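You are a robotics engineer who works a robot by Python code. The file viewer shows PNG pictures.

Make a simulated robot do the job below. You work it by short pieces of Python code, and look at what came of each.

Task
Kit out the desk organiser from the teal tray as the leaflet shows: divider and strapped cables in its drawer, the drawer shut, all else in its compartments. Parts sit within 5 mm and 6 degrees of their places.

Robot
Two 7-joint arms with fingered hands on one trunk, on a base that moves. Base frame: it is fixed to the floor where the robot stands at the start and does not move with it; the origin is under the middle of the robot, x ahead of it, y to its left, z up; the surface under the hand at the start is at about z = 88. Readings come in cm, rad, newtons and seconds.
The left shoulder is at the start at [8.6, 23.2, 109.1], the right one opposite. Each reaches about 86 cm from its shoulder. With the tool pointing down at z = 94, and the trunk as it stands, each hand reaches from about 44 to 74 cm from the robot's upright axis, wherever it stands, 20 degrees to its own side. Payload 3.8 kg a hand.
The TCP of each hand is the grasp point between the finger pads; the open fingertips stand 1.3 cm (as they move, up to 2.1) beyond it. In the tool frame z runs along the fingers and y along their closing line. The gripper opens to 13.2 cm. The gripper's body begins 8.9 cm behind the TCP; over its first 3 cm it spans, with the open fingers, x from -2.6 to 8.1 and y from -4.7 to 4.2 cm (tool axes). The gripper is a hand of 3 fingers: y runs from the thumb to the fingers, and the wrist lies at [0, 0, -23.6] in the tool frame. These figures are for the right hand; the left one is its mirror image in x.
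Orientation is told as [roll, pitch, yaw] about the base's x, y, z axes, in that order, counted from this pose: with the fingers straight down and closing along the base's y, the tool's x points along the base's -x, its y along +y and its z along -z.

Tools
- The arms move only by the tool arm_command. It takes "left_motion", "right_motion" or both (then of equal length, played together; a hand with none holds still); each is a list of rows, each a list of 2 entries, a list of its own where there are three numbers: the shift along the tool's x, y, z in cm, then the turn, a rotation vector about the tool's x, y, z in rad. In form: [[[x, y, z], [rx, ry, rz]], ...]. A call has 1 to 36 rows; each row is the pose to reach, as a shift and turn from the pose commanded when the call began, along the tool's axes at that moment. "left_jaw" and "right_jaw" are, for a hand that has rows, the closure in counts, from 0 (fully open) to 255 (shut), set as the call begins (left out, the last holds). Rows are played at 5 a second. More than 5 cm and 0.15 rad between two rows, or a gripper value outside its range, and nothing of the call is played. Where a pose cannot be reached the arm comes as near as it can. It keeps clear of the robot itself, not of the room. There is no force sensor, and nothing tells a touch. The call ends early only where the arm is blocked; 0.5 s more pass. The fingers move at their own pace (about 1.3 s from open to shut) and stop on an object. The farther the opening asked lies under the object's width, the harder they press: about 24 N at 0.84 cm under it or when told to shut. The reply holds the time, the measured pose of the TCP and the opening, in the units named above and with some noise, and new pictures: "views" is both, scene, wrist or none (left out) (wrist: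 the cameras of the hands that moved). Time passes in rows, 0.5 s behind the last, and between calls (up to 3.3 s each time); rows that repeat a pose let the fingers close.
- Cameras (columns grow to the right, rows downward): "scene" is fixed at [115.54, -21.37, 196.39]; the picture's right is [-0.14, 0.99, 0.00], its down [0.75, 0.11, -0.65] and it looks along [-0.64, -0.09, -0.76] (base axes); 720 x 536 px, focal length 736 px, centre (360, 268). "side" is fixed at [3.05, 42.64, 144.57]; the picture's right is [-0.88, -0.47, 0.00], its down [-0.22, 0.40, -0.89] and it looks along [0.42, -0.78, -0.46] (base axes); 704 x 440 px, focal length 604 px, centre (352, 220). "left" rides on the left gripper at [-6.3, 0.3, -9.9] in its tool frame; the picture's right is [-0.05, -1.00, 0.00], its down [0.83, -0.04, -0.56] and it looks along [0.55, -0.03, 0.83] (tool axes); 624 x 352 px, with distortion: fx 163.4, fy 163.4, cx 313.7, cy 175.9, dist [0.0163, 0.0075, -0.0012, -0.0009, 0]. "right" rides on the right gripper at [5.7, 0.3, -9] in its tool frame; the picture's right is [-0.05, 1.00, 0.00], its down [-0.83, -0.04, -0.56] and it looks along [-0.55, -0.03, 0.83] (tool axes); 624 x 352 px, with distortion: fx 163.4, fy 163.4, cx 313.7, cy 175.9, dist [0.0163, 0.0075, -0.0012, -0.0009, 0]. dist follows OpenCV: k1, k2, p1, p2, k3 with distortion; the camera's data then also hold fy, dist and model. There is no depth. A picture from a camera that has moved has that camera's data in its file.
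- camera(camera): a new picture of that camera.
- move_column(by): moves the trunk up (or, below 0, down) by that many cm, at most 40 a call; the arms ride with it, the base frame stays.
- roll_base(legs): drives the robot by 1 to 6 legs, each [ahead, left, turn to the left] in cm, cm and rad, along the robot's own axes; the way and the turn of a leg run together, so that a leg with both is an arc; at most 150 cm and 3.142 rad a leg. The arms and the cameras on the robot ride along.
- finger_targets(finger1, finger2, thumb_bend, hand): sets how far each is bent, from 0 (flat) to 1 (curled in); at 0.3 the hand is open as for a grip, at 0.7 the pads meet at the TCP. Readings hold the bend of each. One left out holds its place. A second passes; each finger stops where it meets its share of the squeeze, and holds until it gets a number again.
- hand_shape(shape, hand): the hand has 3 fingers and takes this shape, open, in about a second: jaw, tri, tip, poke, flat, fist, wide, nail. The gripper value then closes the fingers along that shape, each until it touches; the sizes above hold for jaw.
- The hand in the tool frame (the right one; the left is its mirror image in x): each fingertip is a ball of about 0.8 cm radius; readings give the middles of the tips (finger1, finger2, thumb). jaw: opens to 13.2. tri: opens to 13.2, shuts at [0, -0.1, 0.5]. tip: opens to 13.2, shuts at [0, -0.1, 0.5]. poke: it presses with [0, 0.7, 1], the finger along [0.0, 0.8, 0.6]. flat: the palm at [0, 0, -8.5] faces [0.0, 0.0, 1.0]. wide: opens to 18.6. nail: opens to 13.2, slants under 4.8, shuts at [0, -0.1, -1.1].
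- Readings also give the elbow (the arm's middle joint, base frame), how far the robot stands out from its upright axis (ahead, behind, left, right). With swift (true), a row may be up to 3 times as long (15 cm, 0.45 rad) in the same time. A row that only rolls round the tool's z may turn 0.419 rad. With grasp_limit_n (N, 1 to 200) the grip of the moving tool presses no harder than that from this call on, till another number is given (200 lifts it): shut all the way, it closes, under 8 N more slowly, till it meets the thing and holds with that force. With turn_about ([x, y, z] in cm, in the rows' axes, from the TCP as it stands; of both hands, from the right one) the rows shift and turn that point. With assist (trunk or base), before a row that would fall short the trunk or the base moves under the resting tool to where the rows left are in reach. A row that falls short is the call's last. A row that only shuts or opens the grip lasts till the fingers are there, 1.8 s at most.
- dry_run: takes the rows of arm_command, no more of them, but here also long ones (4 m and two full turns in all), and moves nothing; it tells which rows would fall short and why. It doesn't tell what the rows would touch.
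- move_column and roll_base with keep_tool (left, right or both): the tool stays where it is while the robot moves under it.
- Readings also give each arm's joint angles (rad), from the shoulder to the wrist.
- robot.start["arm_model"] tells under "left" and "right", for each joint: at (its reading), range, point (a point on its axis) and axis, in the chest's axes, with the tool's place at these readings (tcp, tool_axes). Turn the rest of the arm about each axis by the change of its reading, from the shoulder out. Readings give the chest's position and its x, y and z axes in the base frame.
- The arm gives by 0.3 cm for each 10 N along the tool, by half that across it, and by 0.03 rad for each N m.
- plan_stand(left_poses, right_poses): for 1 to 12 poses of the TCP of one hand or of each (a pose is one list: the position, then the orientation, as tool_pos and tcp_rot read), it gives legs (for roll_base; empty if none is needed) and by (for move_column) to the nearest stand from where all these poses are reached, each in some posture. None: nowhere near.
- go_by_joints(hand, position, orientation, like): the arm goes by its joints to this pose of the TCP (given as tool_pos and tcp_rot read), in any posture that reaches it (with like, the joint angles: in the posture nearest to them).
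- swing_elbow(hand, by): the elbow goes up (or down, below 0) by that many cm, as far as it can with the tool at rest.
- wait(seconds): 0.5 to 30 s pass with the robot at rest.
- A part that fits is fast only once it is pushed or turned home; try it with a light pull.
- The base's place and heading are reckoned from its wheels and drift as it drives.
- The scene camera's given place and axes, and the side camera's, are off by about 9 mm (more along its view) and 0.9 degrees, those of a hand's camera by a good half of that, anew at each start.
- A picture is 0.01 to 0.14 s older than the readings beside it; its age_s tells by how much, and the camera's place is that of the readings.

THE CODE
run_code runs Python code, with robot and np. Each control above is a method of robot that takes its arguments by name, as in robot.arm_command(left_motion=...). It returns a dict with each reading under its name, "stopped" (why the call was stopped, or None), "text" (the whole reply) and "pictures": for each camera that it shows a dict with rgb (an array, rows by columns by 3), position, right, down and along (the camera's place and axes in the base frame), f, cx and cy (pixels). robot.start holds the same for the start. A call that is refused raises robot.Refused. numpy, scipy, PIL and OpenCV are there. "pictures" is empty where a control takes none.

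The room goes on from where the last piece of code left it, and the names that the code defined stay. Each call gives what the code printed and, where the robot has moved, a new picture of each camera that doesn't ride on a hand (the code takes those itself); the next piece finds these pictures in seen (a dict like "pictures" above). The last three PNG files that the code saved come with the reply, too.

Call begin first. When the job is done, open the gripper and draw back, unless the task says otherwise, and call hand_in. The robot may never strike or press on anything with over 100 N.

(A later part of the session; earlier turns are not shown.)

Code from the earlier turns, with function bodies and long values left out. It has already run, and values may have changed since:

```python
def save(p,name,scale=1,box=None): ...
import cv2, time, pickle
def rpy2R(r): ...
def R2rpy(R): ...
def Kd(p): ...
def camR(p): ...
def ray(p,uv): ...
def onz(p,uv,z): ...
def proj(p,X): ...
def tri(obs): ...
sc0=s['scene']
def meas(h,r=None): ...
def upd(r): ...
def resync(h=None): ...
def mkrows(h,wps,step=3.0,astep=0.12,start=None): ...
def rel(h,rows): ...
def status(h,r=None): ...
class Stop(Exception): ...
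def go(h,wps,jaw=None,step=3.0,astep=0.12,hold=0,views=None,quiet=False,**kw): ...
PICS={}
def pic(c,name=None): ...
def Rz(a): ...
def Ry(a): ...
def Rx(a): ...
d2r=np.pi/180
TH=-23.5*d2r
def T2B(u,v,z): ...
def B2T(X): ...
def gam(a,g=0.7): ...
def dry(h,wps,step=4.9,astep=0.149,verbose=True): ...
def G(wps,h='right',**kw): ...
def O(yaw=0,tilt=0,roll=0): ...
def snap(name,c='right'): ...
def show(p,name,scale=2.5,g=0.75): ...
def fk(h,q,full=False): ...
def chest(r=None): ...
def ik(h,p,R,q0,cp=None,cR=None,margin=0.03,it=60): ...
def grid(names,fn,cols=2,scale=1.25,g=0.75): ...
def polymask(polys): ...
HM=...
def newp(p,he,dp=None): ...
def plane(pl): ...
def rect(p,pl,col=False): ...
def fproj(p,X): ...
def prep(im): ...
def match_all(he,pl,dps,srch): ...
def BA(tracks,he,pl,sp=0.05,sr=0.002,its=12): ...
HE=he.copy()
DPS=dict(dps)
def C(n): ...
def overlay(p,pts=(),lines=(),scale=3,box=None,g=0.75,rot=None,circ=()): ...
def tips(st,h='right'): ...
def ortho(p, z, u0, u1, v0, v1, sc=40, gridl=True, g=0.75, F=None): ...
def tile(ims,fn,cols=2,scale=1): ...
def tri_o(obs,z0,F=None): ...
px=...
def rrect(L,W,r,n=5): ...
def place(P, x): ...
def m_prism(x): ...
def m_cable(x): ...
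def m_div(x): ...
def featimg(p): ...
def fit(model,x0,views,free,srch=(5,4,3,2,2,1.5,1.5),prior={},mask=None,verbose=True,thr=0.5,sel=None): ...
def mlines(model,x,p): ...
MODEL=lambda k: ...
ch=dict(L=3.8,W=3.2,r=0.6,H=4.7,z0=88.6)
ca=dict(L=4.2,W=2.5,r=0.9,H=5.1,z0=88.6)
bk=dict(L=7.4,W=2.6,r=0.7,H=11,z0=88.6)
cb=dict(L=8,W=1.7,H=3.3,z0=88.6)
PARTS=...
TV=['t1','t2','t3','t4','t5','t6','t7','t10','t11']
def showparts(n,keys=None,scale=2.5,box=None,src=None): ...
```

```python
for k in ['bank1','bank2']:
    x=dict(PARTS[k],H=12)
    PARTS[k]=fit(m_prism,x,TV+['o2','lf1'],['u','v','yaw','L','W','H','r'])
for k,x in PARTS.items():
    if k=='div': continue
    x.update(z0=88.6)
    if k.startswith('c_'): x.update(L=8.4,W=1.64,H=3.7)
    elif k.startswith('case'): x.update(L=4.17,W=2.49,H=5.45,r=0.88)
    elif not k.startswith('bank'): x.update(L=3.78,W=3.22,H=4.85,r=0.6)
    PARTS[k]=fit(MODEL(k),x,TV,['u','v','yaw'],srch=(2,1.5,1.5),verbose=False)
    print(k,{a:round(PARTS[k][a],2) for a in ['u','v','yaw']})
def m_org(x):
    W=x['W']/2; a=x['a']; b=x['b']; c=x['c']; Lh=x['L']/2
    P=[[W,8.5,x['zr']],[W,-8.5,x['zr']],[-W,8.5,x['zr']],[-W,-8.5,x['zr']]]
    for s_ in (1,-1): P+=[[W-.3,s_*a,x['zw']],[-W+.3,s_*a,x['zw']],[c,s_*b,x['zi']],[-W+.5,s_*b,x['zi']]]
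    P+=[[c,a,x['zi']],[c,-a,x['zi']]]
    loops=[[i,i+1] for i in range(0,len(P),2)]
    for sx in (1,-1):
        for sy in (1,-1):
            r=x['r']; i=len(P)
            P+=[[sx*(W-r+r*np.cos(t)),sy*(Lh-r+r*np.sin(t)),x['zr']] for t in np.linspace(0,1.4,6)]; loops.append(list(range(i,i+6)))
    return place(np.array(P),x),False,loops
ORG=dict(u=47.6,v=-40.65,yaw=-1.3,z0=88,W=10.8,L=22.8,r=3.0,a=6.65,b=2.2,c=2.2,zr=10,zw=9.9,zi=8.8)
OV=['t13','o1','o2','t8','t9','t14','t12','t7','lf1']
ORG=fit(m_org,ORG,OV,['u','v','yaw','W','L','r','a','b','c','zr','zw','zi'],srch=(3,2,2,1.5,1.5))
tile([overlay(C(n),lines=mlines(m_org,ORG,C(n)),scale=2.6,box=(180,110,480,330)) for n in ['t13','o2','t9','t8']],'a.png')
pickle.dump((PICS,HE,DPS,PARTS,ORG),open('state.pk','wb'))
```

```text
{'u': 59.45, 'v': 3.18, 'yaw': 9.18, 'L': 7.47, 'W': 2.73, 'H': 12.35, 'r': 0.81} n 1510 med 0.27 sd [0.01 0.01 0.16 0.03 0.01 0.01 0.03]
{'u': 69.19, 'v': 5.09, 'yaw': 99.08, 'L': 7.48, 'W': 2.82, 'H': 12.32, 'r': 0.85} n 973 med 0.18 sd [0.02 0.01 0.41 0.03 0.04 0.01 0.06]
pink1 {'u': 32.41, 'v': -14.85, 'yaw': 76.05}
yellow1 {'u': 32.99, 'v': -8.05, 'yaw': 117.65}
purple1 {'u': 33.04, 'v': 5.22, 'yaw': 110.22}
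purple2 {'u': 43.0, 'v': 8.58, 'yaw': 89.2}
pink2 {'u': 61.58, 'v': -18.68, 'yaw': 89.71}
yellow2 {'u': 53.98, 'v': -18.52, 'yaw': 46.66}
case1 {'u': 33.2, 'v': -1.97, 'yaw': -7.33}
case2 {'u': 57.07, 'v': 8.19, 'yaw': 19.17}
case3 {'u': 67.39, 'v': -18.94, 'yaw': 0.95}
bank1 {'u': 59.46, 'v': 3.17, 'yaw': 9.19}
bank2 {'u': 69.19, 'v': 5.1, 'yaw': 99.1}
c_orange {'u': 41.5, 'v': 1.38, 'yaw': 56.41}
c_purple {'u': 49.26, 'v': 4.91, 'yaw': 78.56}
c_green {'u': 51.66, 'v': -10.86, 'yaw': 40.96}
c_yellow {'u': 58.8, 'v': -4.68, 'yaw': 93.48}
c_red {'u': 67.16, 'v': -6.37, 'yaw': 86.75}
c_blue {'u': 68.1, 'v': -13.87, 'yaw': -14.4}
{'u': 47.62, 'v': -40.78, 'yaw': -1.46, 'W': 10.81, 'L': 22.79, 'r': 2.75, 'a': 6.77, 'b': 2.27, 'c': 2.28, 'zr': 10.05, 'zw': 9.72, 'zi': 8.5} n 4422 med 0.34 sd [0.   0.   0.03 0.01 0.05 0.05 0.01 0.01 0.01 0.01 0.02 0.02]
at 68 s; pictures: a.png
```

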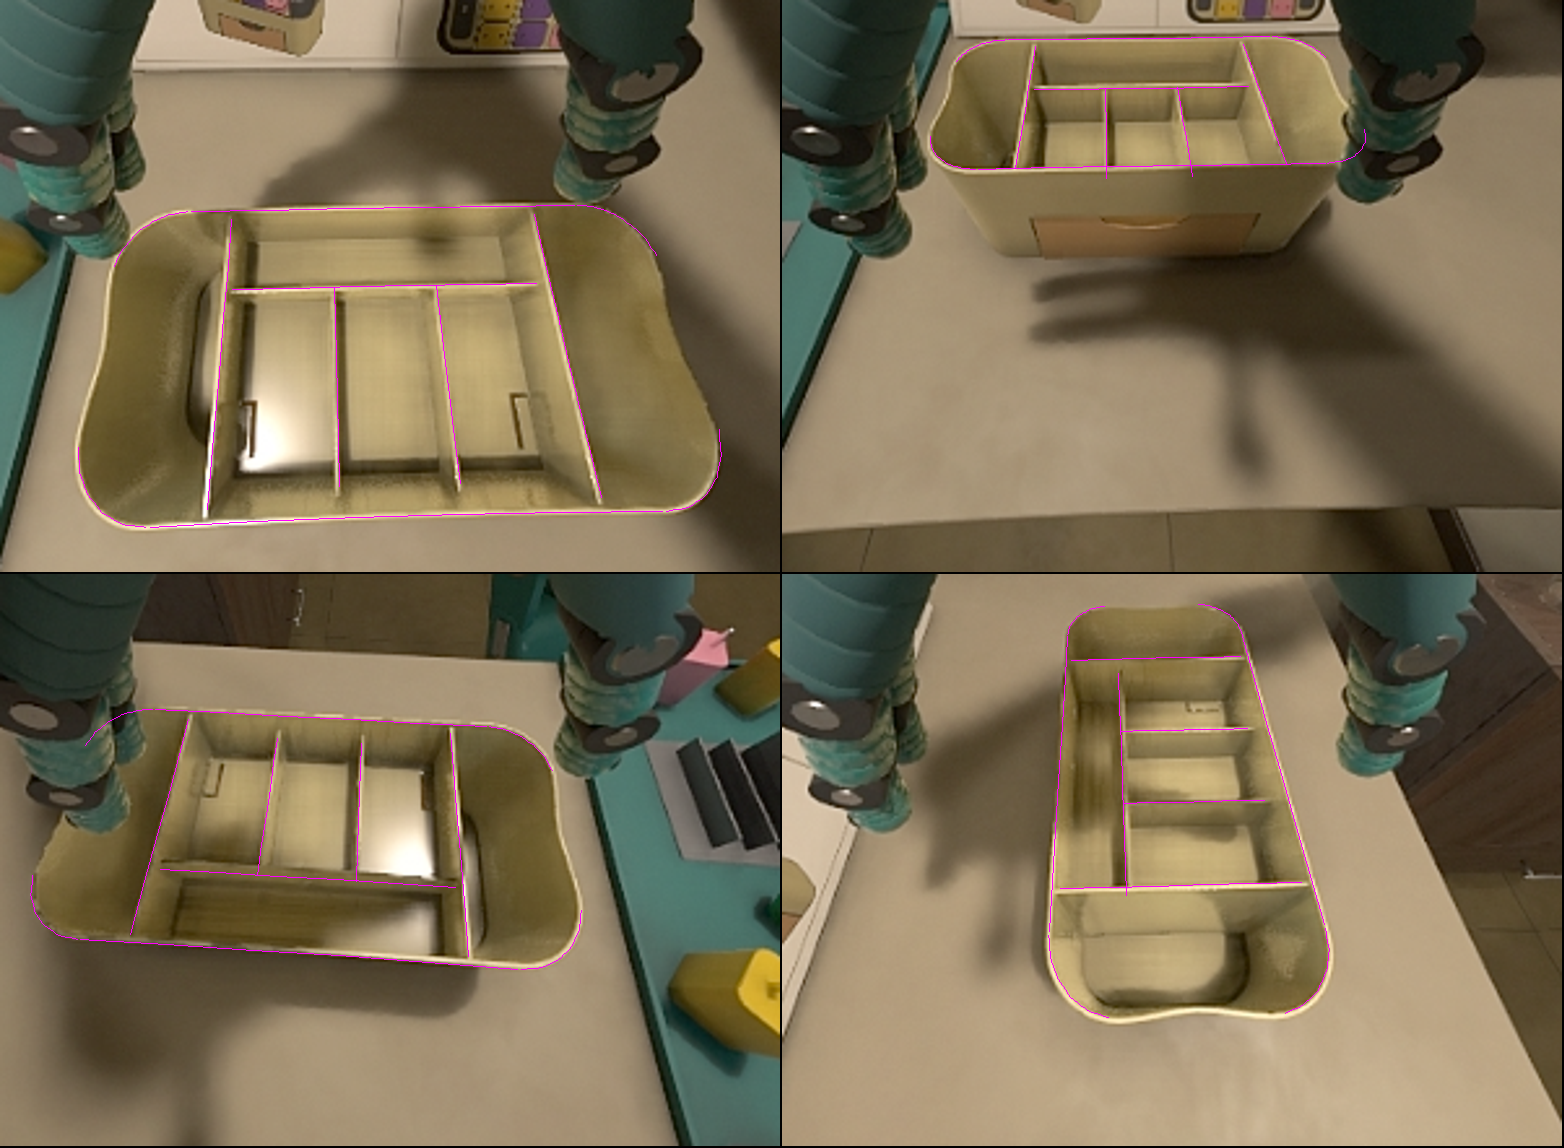

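```python
G([([48,-32,112],O(23.5,10))])
d=T2B(-16,-6,0)
r=upd(robot.roll_base(legs=[[d[0],d[1],0],[0,0,TH]])); resync(); print(r['text'])
```

```text
right t=70.9 pos [ 47.79 -31.81 111.99] err [-0.21  0.19 -0.01] rot_err [-0.006, 0.006, -0.003] w 13.18 q [1.546, 1.375, -0.972, 1.735, 1.691, -1.724, -0.829] elb [21.32, -49.24, 126.39] stopped None
clock: 73.7
left_tool_pos: [39.0, 27.73, 61.34]
left_tcp_rot: [1.022, 0.439, -2.079]
left_gripper_width: 13.17
left_shape: jaw
left_bend: [0.3, 0.3, 0.3]
left_fingertips: [[-1.28, 7.36, 0.52], [1.2, 7.34, 0.44], [0.03, -7.54, 0.32]]
left_joint angles: [-0.101, 0.445, -0.007, 1.262, -0.131, 0.019, 0.124]
left_elbow: [-5.61, 37.44, 89.08]
right_tool_pos: [13.36, -47.52, 112.1]
right_tcp_rot: [-0.003, -0.172, -0.418]
right_gripper_width: 13.18
right_shape: jaw
right_bend: [0.3, 0.3, 0.3]
right_fingertips: [[1.19, 7.45, 0.52], [-1.18, 7.38, 0.47], [0.04, -7.56, 0.36]]
right_joint angles: [1.546, 1.379, -0.969, 1.735, 1.691, -1.724, -0.833]
right_elbow: [-18.01, -53.02, 126.27]
trunk travel left (down, up): [-48.0, 0.2]
robot x, y, heading: [-17.53, 0.93, -0.415]
stands out: [49.9, 28.0, 51.8, 56.1]
chest position: [-19.01, 1.44, 118.27]
chest axes: [[0.9071, -0.3998, -0.1314], [0.4033, 0.9151, -0.0001], [0.1203, -0.0529, 0.9913]]
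at 74 s; pictures: scene, side
```

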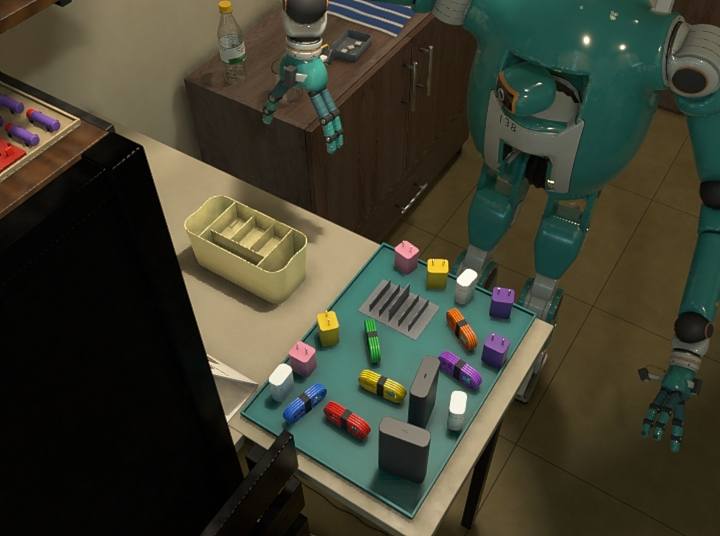

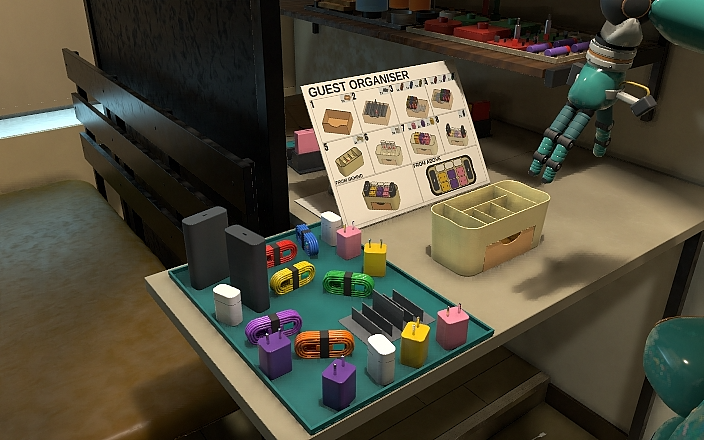

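```python
views=[('d0',(42,-40,104),O(0,0)),('d1',(36,-40.5,98),O(0,15)),('d2',(37,-40.5,93),O(0,45)),('d3',(36,-41,94),O(35,25))]
for n,pp,R in views:
    if dry('right',[(T2B(*pp),R)]):
        go('right',[(T2B(*pp),R)]); snap(n)
ORG1=fit(m_org,ORG,['d0','d1'],['u','v','yaw'],srch=(6,5,4,3,2,2,1.5,1.5))
tile([overlay(C(n),lines=mlines(m_org,ORG1,C(n)),scale=2.6,box=(160,90,460,310)) for n in ['d0','d1','d2','d3']],'a.png')
```

```text
right t=75.1 pos [ 22.75 -53.51 103.95] err [ 0.18 -0.08 -0.05] rot_err [0.003, -0.0, 0.003] w 13.18 q [1.566, 0.976, -1.093, 0.981, 1.55, -1.745, -1.239] elb [-6.38, -48.67, 122.39] stopped None
right t=76.6 pos [ 16.76 -51.62  97.88] err [-0.1  -0.12 -0.12] rot_err [-0.004, -0.006, 0.001] w 13.18 q [1.267, 1.332, -1.042, 1.716, 1.445, -1.36, -0.892] elb [-18.36, -53.57, 120.4] stopped None
right t=78.5 pos [ 17.68 -51.9   92.71] err [-0.1  -0.01 -0.29] rot_err [0.0, 0.0, -0.001] w 13.18 q [0.913, 1.443, -1.021, 2.049, 0.679, -0.885, -0.384] elb [-25.16, -54.47, 117.02] stopped None
right t=80.5 pos [ 16.68 -52.02  93.8 ] err [ 0.01 -0.07 -0.2 ] rot_err [-0.0, 0.0, -0.001] w 13.18 q [1.171, 1.45, -1.141, 1.705, 1.663, -0.953, -1.681] elb [-22.53, -54.39, 120.51] stopped None
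{'u': 47.23, 'v': -41.24, 'yaw': -1.68} n 762 med 0.34 sd [0.01 0.01 0.1 ]
at 81 s; pictures: scene, side, a.png
```

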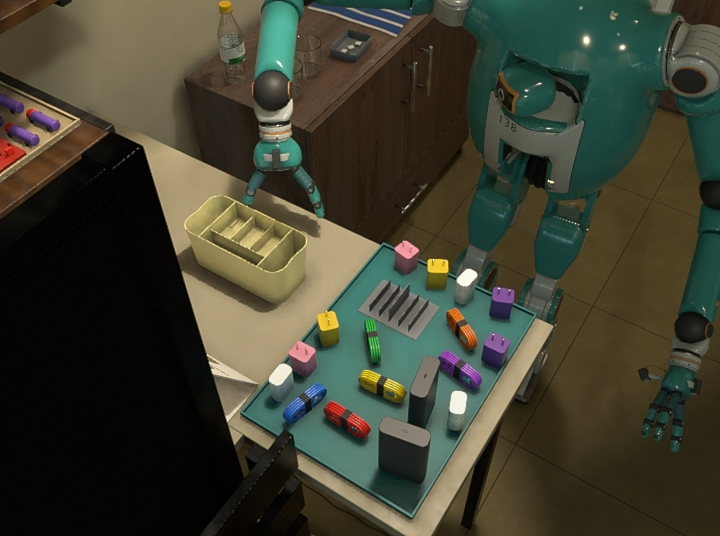

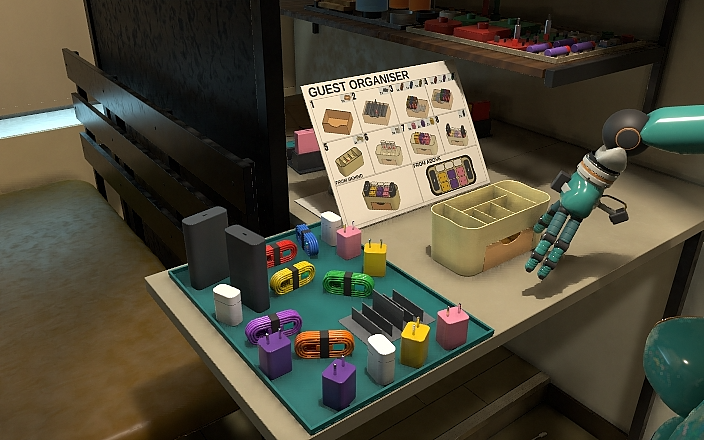

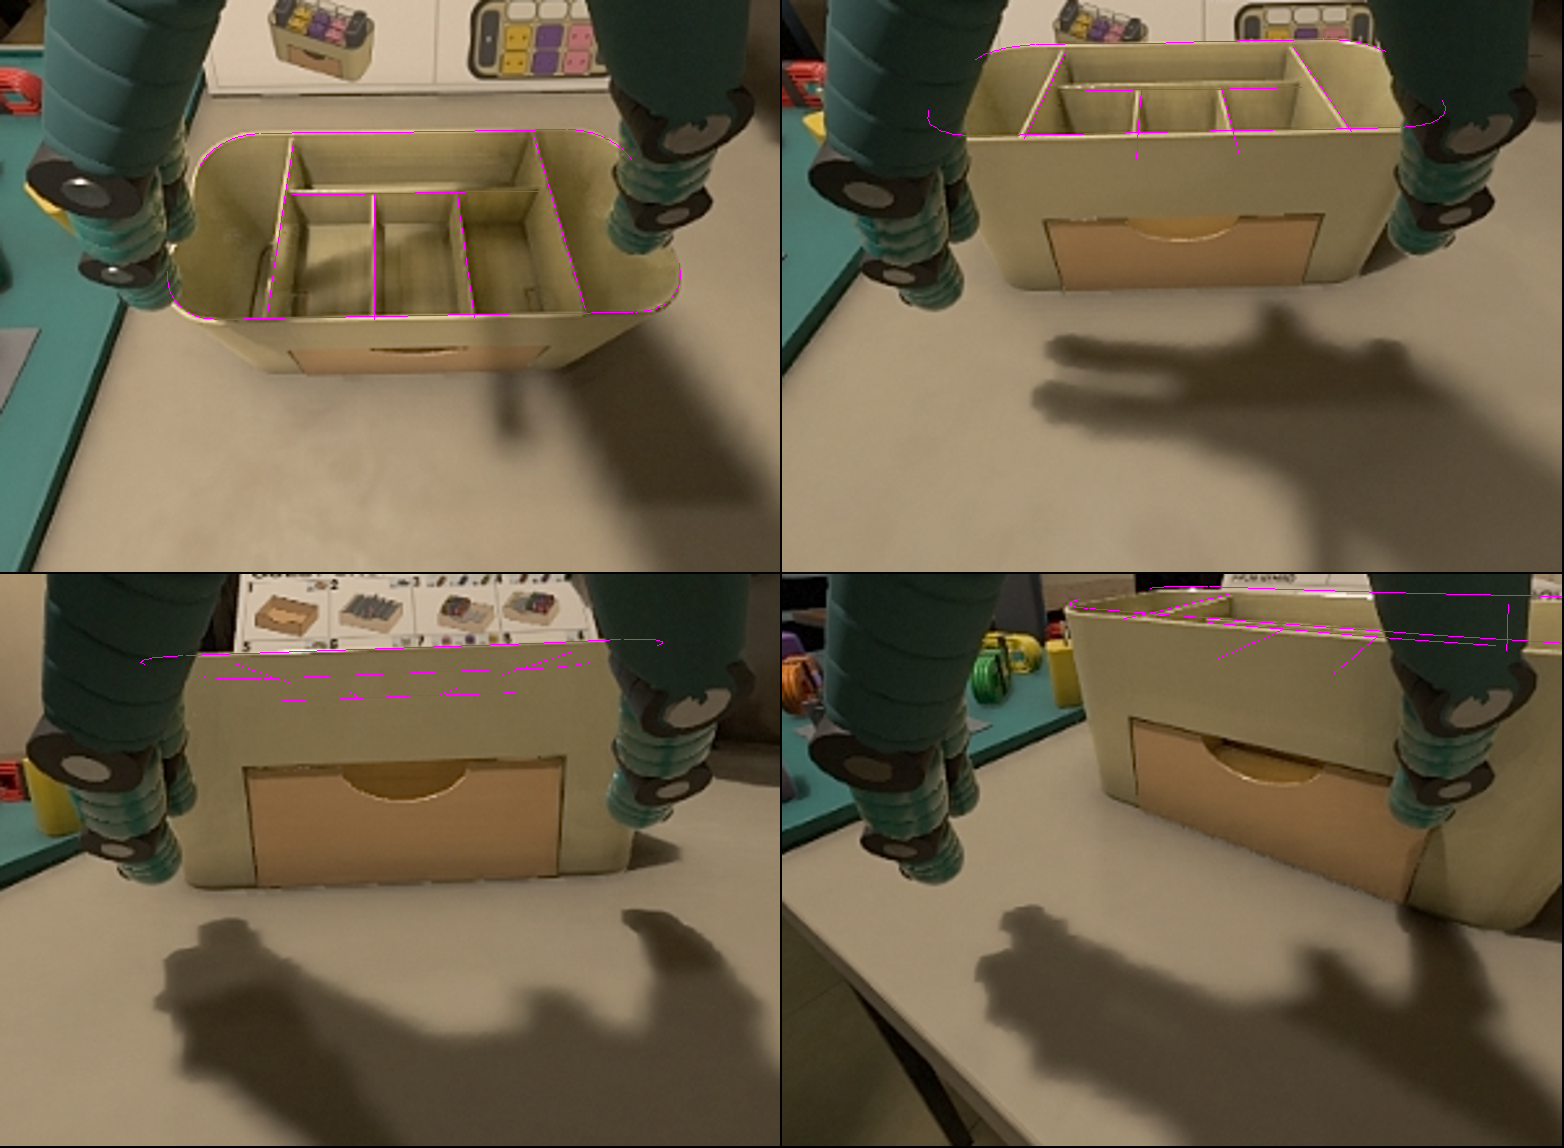

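```python
def m_front(x):
    f=lambda y,z:[x['xf']-x['sl']*z,y+x['y0'],z]
    w=x['dw']/2; h=x['dh']
    P=[f(w,x['zb']),f(w,h),f(-w,h),f(-w,x['zb'])]; loops=[[0,1,2,3,0]]
    a=x['nw']/2; d=x['nd']; R=(a*a+d*d)/(2*d); t0=np.arcsin(a/R)
    P+=[f(R*np.sin(t),h-d+R-R*np.cos(t)) for t in np.linspace(-t0,t0,11)]; loops.append(list(range(4,15)))
    return place(np.array(P),x),False,loops
FR=dict(ORG1,xf=-5.0,sl=0.04,dw=13,dh=5.2,zb=0.1,nw=5,nd=1.6,y0=0)
FR=fit(m_front,FR,['d0','d1','d2','d3'],['xf','sl','dw','dh','zb','nw','nd','y0'],srch=(5,4,3,2,2,1.5,1.5),thr=0.3)
tile([overlay(C(n),lines=mlines(m_front,FR,C(n)),scale=5,box=(240,140,400,230)) for n in ['d0','d1','d2','d3']],'a.png')
def vortho(p,x,xf,y0,y1,z0,z1,sc=60,g=.75):
    ys=y1-(np.arange(int((y1-y0)*sc))+.5)/sc; zs=z1-(np.arange(int((z1-z0)*sc))+.5)/sc
    Y,Z=np.meshgrid(ys,zs); P=place(np.c_[np.full(Y.size,xf),Y.ravel(),Z.ravel()],x)
    uv=fproj(p,P)[0].reshape(Y.shape+(2,)).astype(np.float32)
    im=gam(cv2.remap(p['rgb'],uv[...,0],uv[...,1],cv2.INTER_CUBIC),g).copy()
    for z in range(int(np.ceil(z0)),int(z1)+1):
        cv2.putText(im,str(z),(0,int((z1-z)*sc)+4),0,0.4,(255,255,255),1)
        for y in range(int(np.ceil(y0)),int(y1)+1): cv2.circle(im,(int((y1-y)*sc),int((z1-z)*sc)),1,(0,0,255),-1)
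    return im
tile([vortho(C(n),FR,FR['xf']-0.17,-7.5,7.5,-1,7,50) for n in ['d1','d2','d3']],'b.png')
G([(T2B(30,-41,100),O(0,30))])
r=upd(robot.hand_shape(shape='poke',hand='right')); print(r['right_fingertips'],r['right_bend'])
p=C(snap('poke')); overlay(p,circ=[(t,0.8) for t in tips(p['st'])],scale=2.5).save('c.png')
```

```text
{'xf': -5.13, 'sl': 0.04, 'dw': 13.44, 'dh': 5.58, 'zb': 0.04, 'nw': 5.96, 'nd': 1.72, 'y0': 0.11} n 882 med 0.26 sd [0.02 0.01 0.03 0.01 0.02 0.1  0.03 0.01]
right t=82.6 pos [ 11.09 -49.52  99.98] err [-0.07  0.04 -0.02] rot_err [-0.003, -0.004, -0.002] w 13.18 q [1.203, 1.665, -1.089, 2.185, 1.257, -1.066, -0.609] elb [-28.09, -53.66, 124.78] stopped None
[[1.18, 1.56, -1.91], [-1.19, 1.64, -1.93], [-0.03, 2.72, -1.48]] [0.73, 0.73, 1.0]
at 85 s; pictures: scene, side, a.png, b.png, c.png
```

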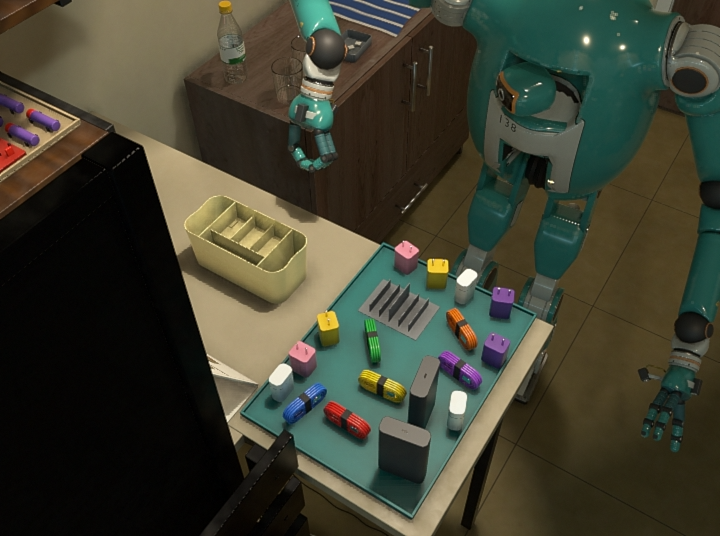

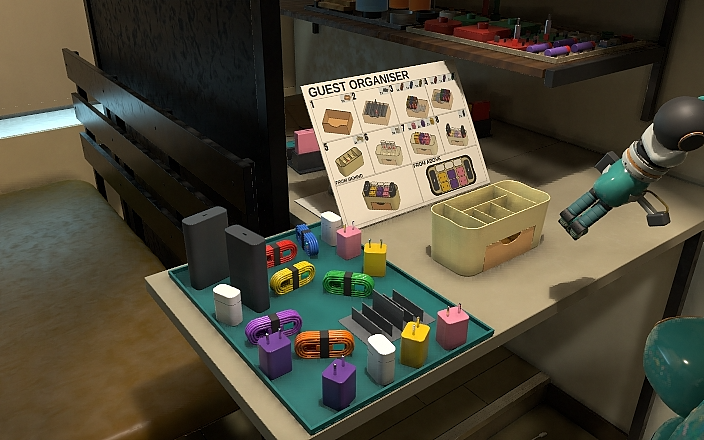

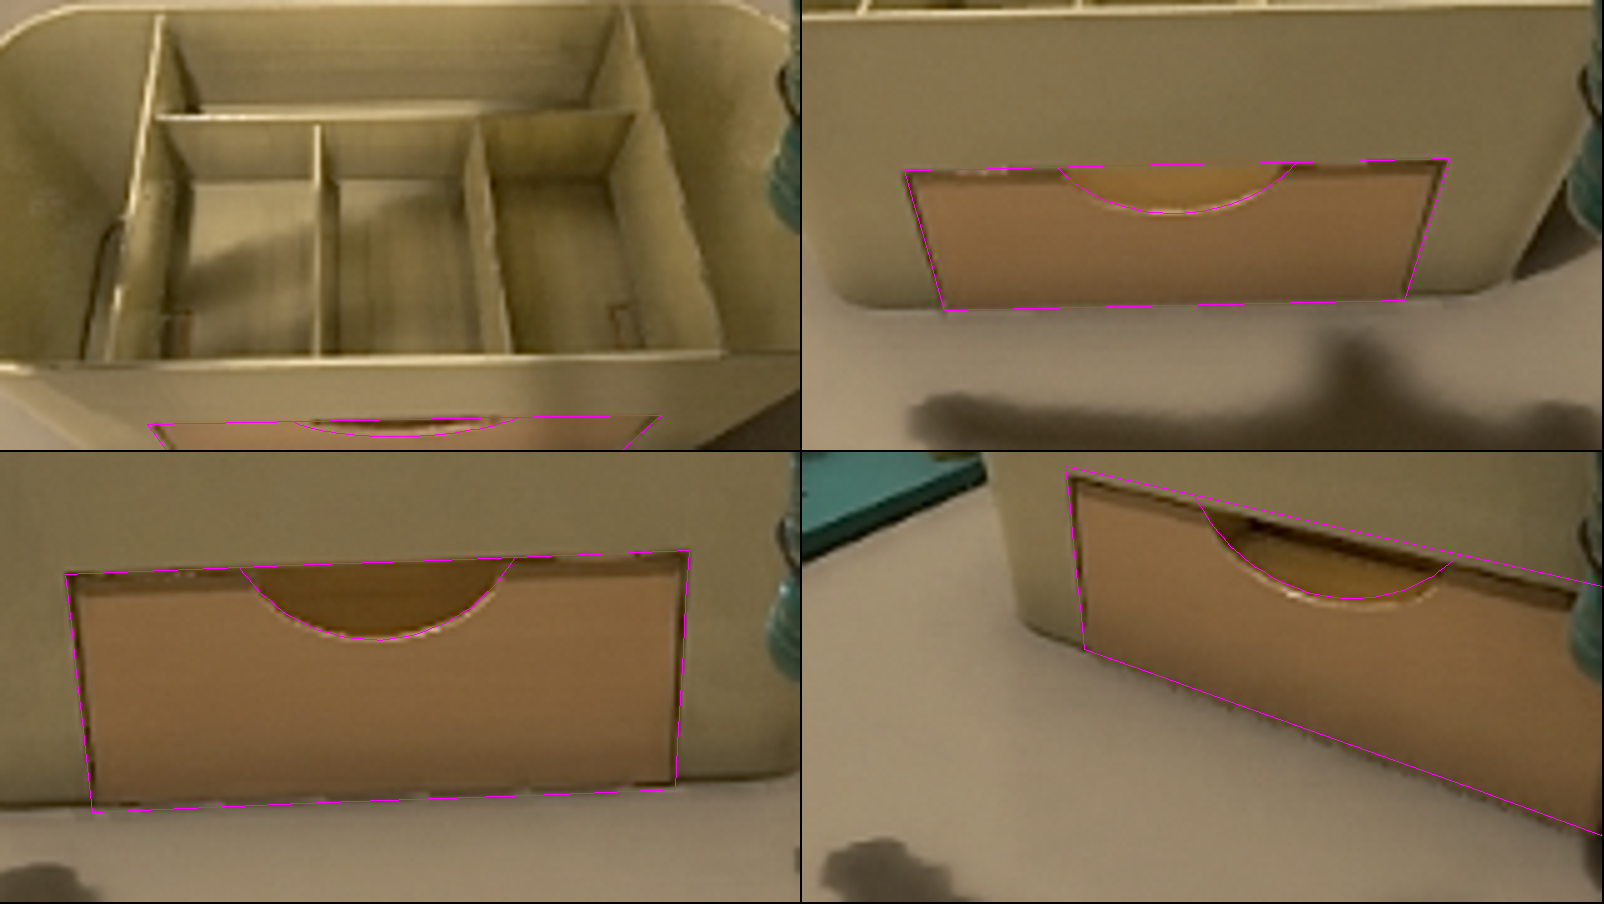

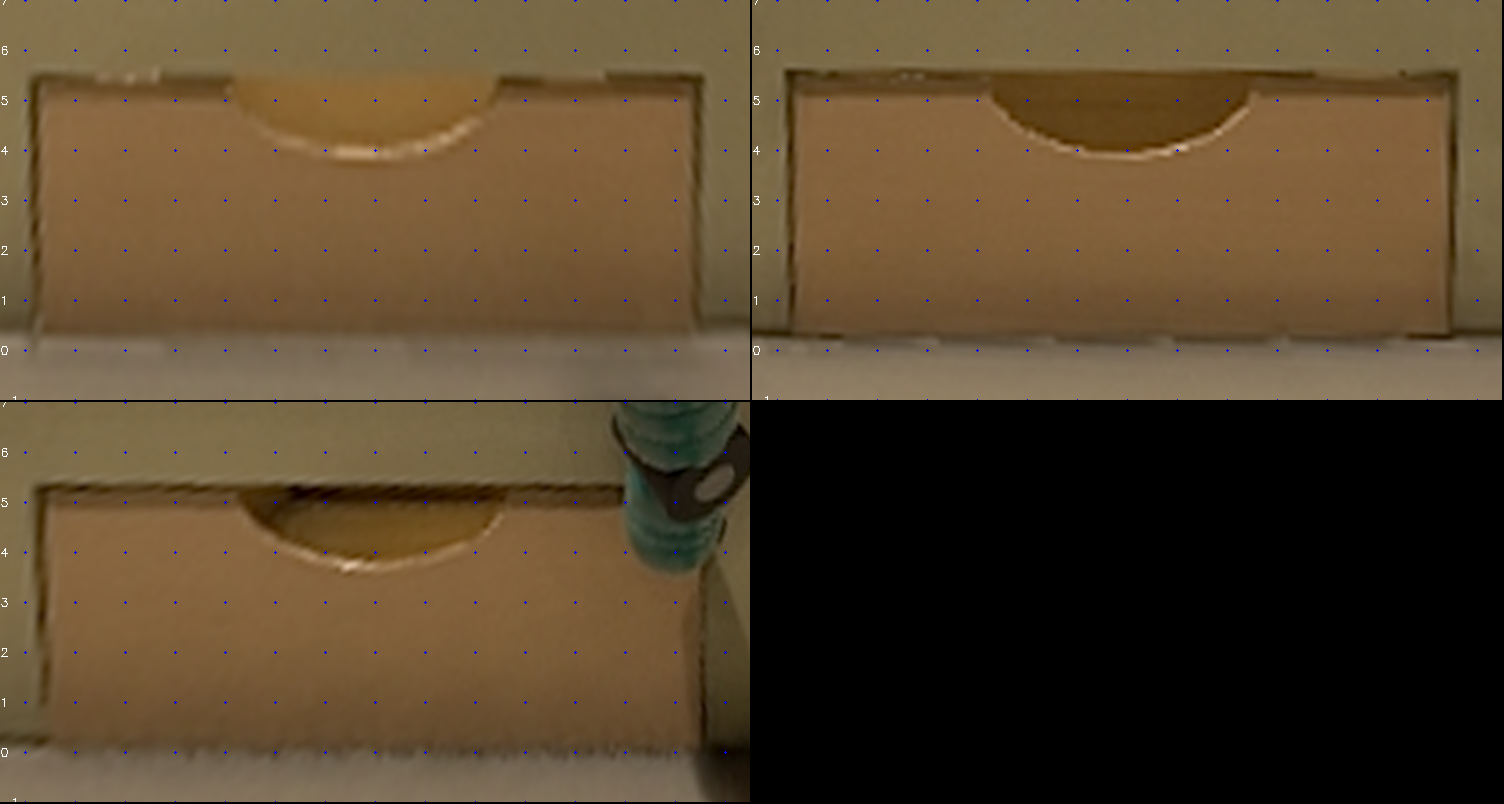

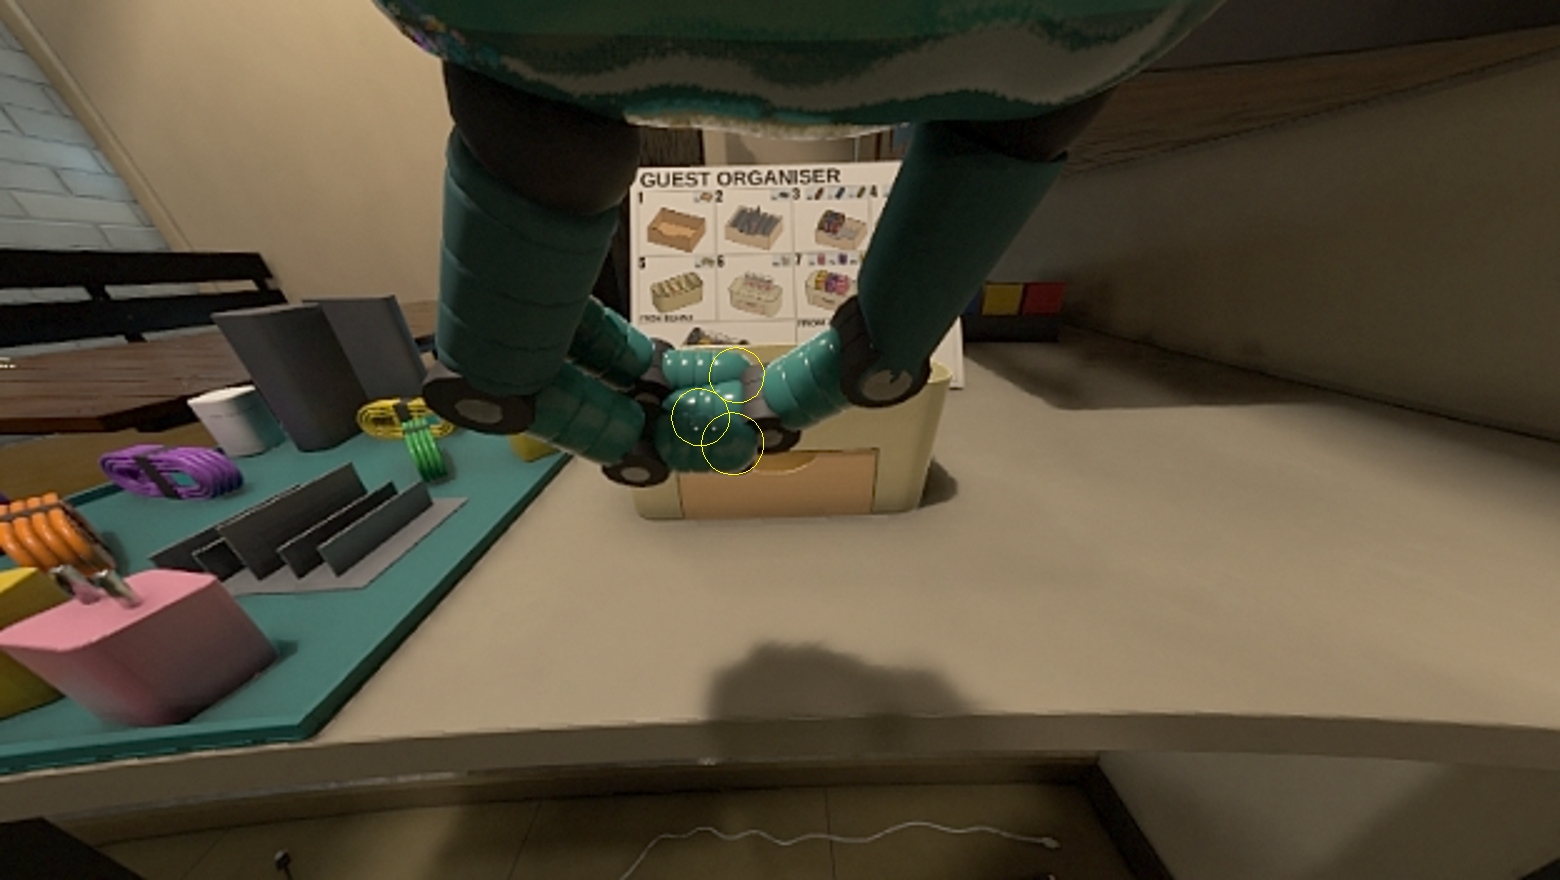

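```python
t0=time.time()
ps=[robot.camera(camera='right')['pictures']['right'] for i in range(8)]
print(time.time()-t0)
print(np.array([p['position'] for p in ps]).std(0),np.array([p['along'] for p in ps]).std(0)*1000)
rs=[robot.wait(seconds=0.5) for i in range(8)]; upd(rs[-1])
print(np.array([r['right_tool_pos'] for r in rs]),np.array([r['right_tcp_rot'] for r in rs]).std(0)*1000)
print(rs[-1]['right_fingertips'],rs[-1]['right_bend'])
r=upd(robot.hand_shape(shape='jaw',hand='right'))
for b in [0.0,0.15,0.3,0.45,0.6]:
    r=upd(robot.finger_targets(finger1=b,finger2=b,thumb_bend=b,hand='right')); print(b,r['right_fingertips'],r['right_bend'],r['right_gripper_width'])
    snap('fb%.2f'%b)
for b in [0.7,0.85,1.0]:
    r=upd(robot.finger_targets(finger1=b,finger2=0.0,thumb_bend=0.0,hand='right')); r=upd(robot.wait(seconds=0.5)); print(b,r['right_fingertips'],r['right_bend'],r['right_gripper_width'])
    snap('fb%.2f'%b)
grid(['fb0.00','fb0.30','fb0.60','fb0.70','fb0.85','fb1.00'],'a.png')
```

```text
4.376044988632202
[0. 0. 0.] [0. 0. 0.]
[[ 11.09 -49.48  99.97]
 [ 11.09 -49.48  99.97]
 [ 11.09 -49.48  99.96]
 [ 11.09 -49.48  99.96]
 [ 11.09 -49.48  99.97]
 [ 11.09 -49.48  99.97]
 [ 11.09 -49.48  99.96]
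 [ 11.09 -49.48  99.97]] [0. 0. 0.]
[[1.19, 1.73, -2.04], [-1.22, 1.63, -2.0], [0.02, 2.67, -1.68]] [0.73, 0.73, 1.0]
0.0 [[1.16, 10.35, -1.31], [-1.17, 10.29, -1.26], [0.06, -9.58, -0.9]] [0.0, 0.0, 0.0] 18.45
0.15 [[1.18, 8.9, -0.25], [-1.24, 8.88, -0.31], [-0.05, -9.07, -0.34]] [0.15, 0.15, 0.15] 16.48
0.3 [[1.15, 7.49, 0.5], [-1.2, 7.41, 0.4], [-0.02, -7.47, 0.38]] [0.29, 0.29, 0.28] 13.53
0.45 [[1.17, 5.43, 0.64], [-1.2, 5.4, 0.55], [0.03, -6.51, 0.45]] [0.42, 0.42, 0.36] 10.41
0.6 [[1.24, 2.51, 0.47], [-1.22, 2.51, 0.54], [0.08, -2.58, 0.37]] [0.6, 0.6, 0.6] 3.69
0.7 [[1.16, 0.77, 0.47], [-1.22, 9.49, -0.71], [0.06, -8.83, -0.4]] [0.7, 0.1, 0.32] 8.38
0.85 [[1.18, -1.37, -1.69], [-1.23, 10.28, -1.31], [0.09, -9.64, -0.84]] [0.85, 0.0, 0.31] 6.82
1.0 [[1.15, -2.21, -4.52], [-1.23, 10.28, -1.31], [0.02, -9.76, -1.05]] [1.0, 0.0, 0.26] 6.95
at 104 s; pictures: scene, side, a.png
```

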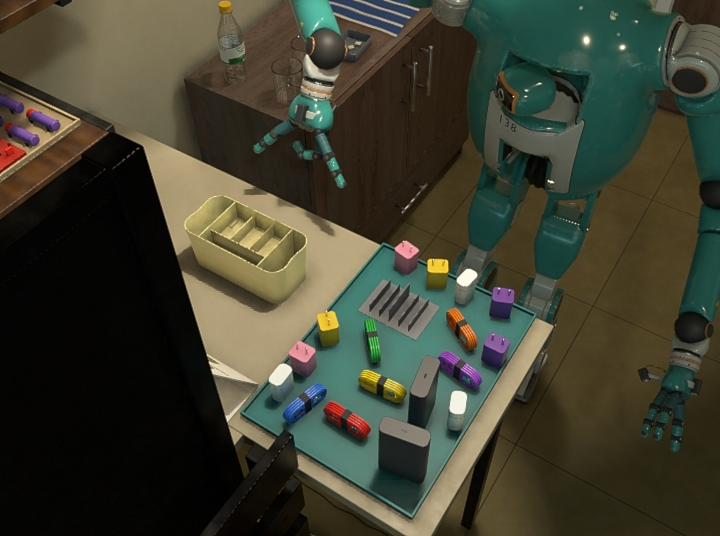

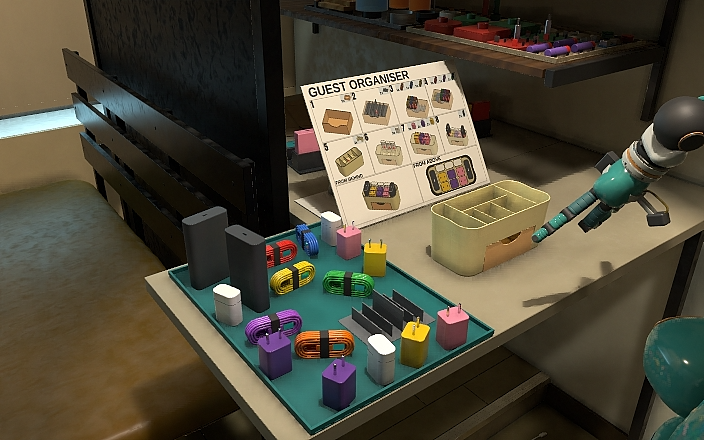

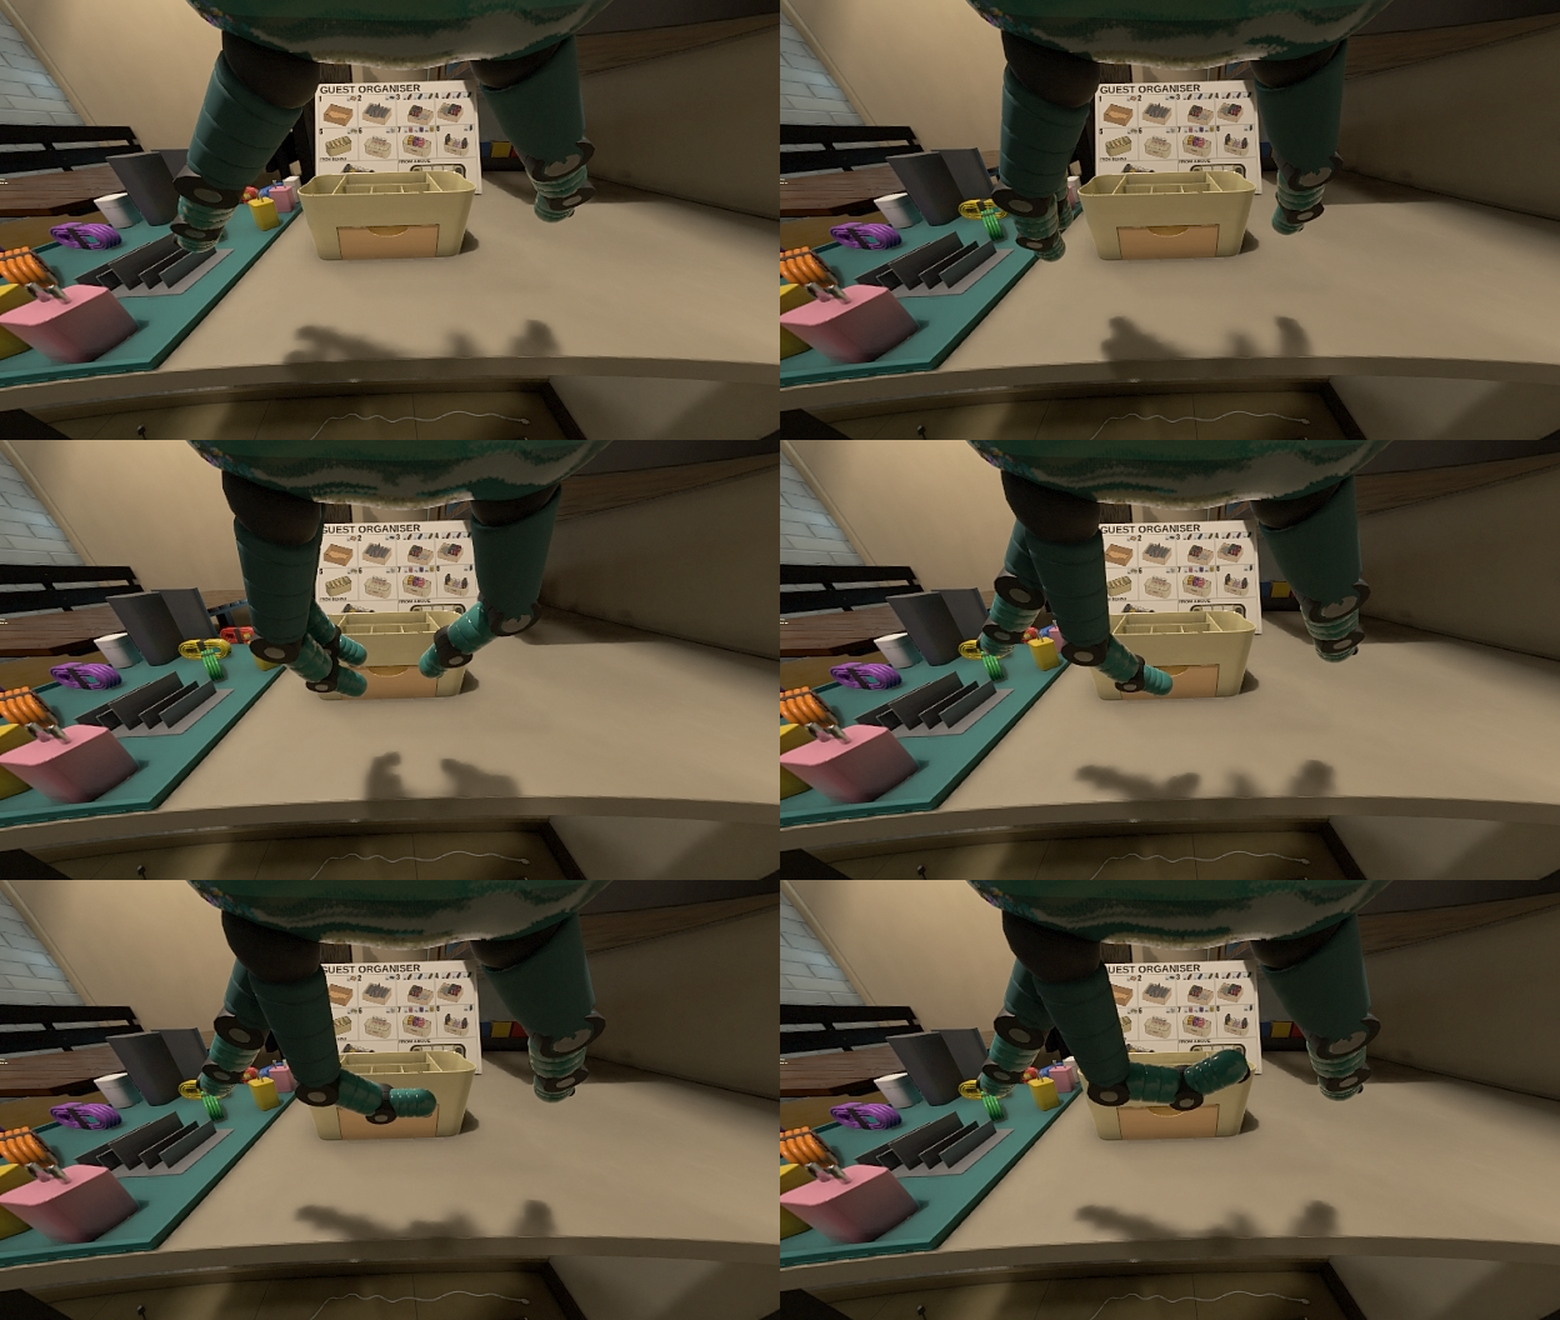

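```python
def tortho(n,xp,y0=-11,y1=12,z0=-8,z1=3,sc=33):
    p=C(n); P0,R=meas('right',p['st'])
    ys=y1-(np.arange(int((y1-y0)*sc))+.5)/sc; zs=z0+(np.arange(int((z1-z0)*sc))+.5)/sc
    Y,Z=np.meshgrid(ys,zs); P=np.c_[np.full(Y.size,xp),Y.ravel(),Z.ravel()]@R.T+P0
    uv=fproj(p,P)[0].reshape(Y.shape+(2,)).astype(np.float32)
    im=gam(cv2.remap(p['rgb'],uv[...,0],uv[...,1],cv2.INTER_CUBIC),0.6).copy()
    for z in range(z0,z1+1):
        cv2.putText(im,str(z),(0,int((z-z0)*sc)+4),0,0.4,(255,255,255),1)
        for y in range(y0,y1+1): cv2.circle(im,(int((y1-y)*sc),int((z-z0)*sc)),1,(255,0,0) if y%5==0 or z%5==0 else (0,0,255),-1)
    for y in range(y0,y1+1): cv2.putText(im,str(y),(int((y1-y)*sc)-5,10),0,0.35,(255,255,255),1)
    for t in p['st']['right_fingertips']:
        if abs(t[0]-xp)<1: cv2.circle(im,(int((y1-t[1])*sc),int((t[2]-z0)*sc)),int(0.8*sc),(255,255,0),1)
    return im
tile([tortho(n,1.2) for n in ['fb0.00','fb0.15','fb0.30','fb0.60','fb0.70','fb0.85']],'a.png')
tile([tortho(n,2.05) for n in ['fb0.00','fb0.15','fb0.30','fb0.60','fb0.70','fb0.85']],'b.png')
```

```text
at 104 s; pictures: a.png, b.png
```

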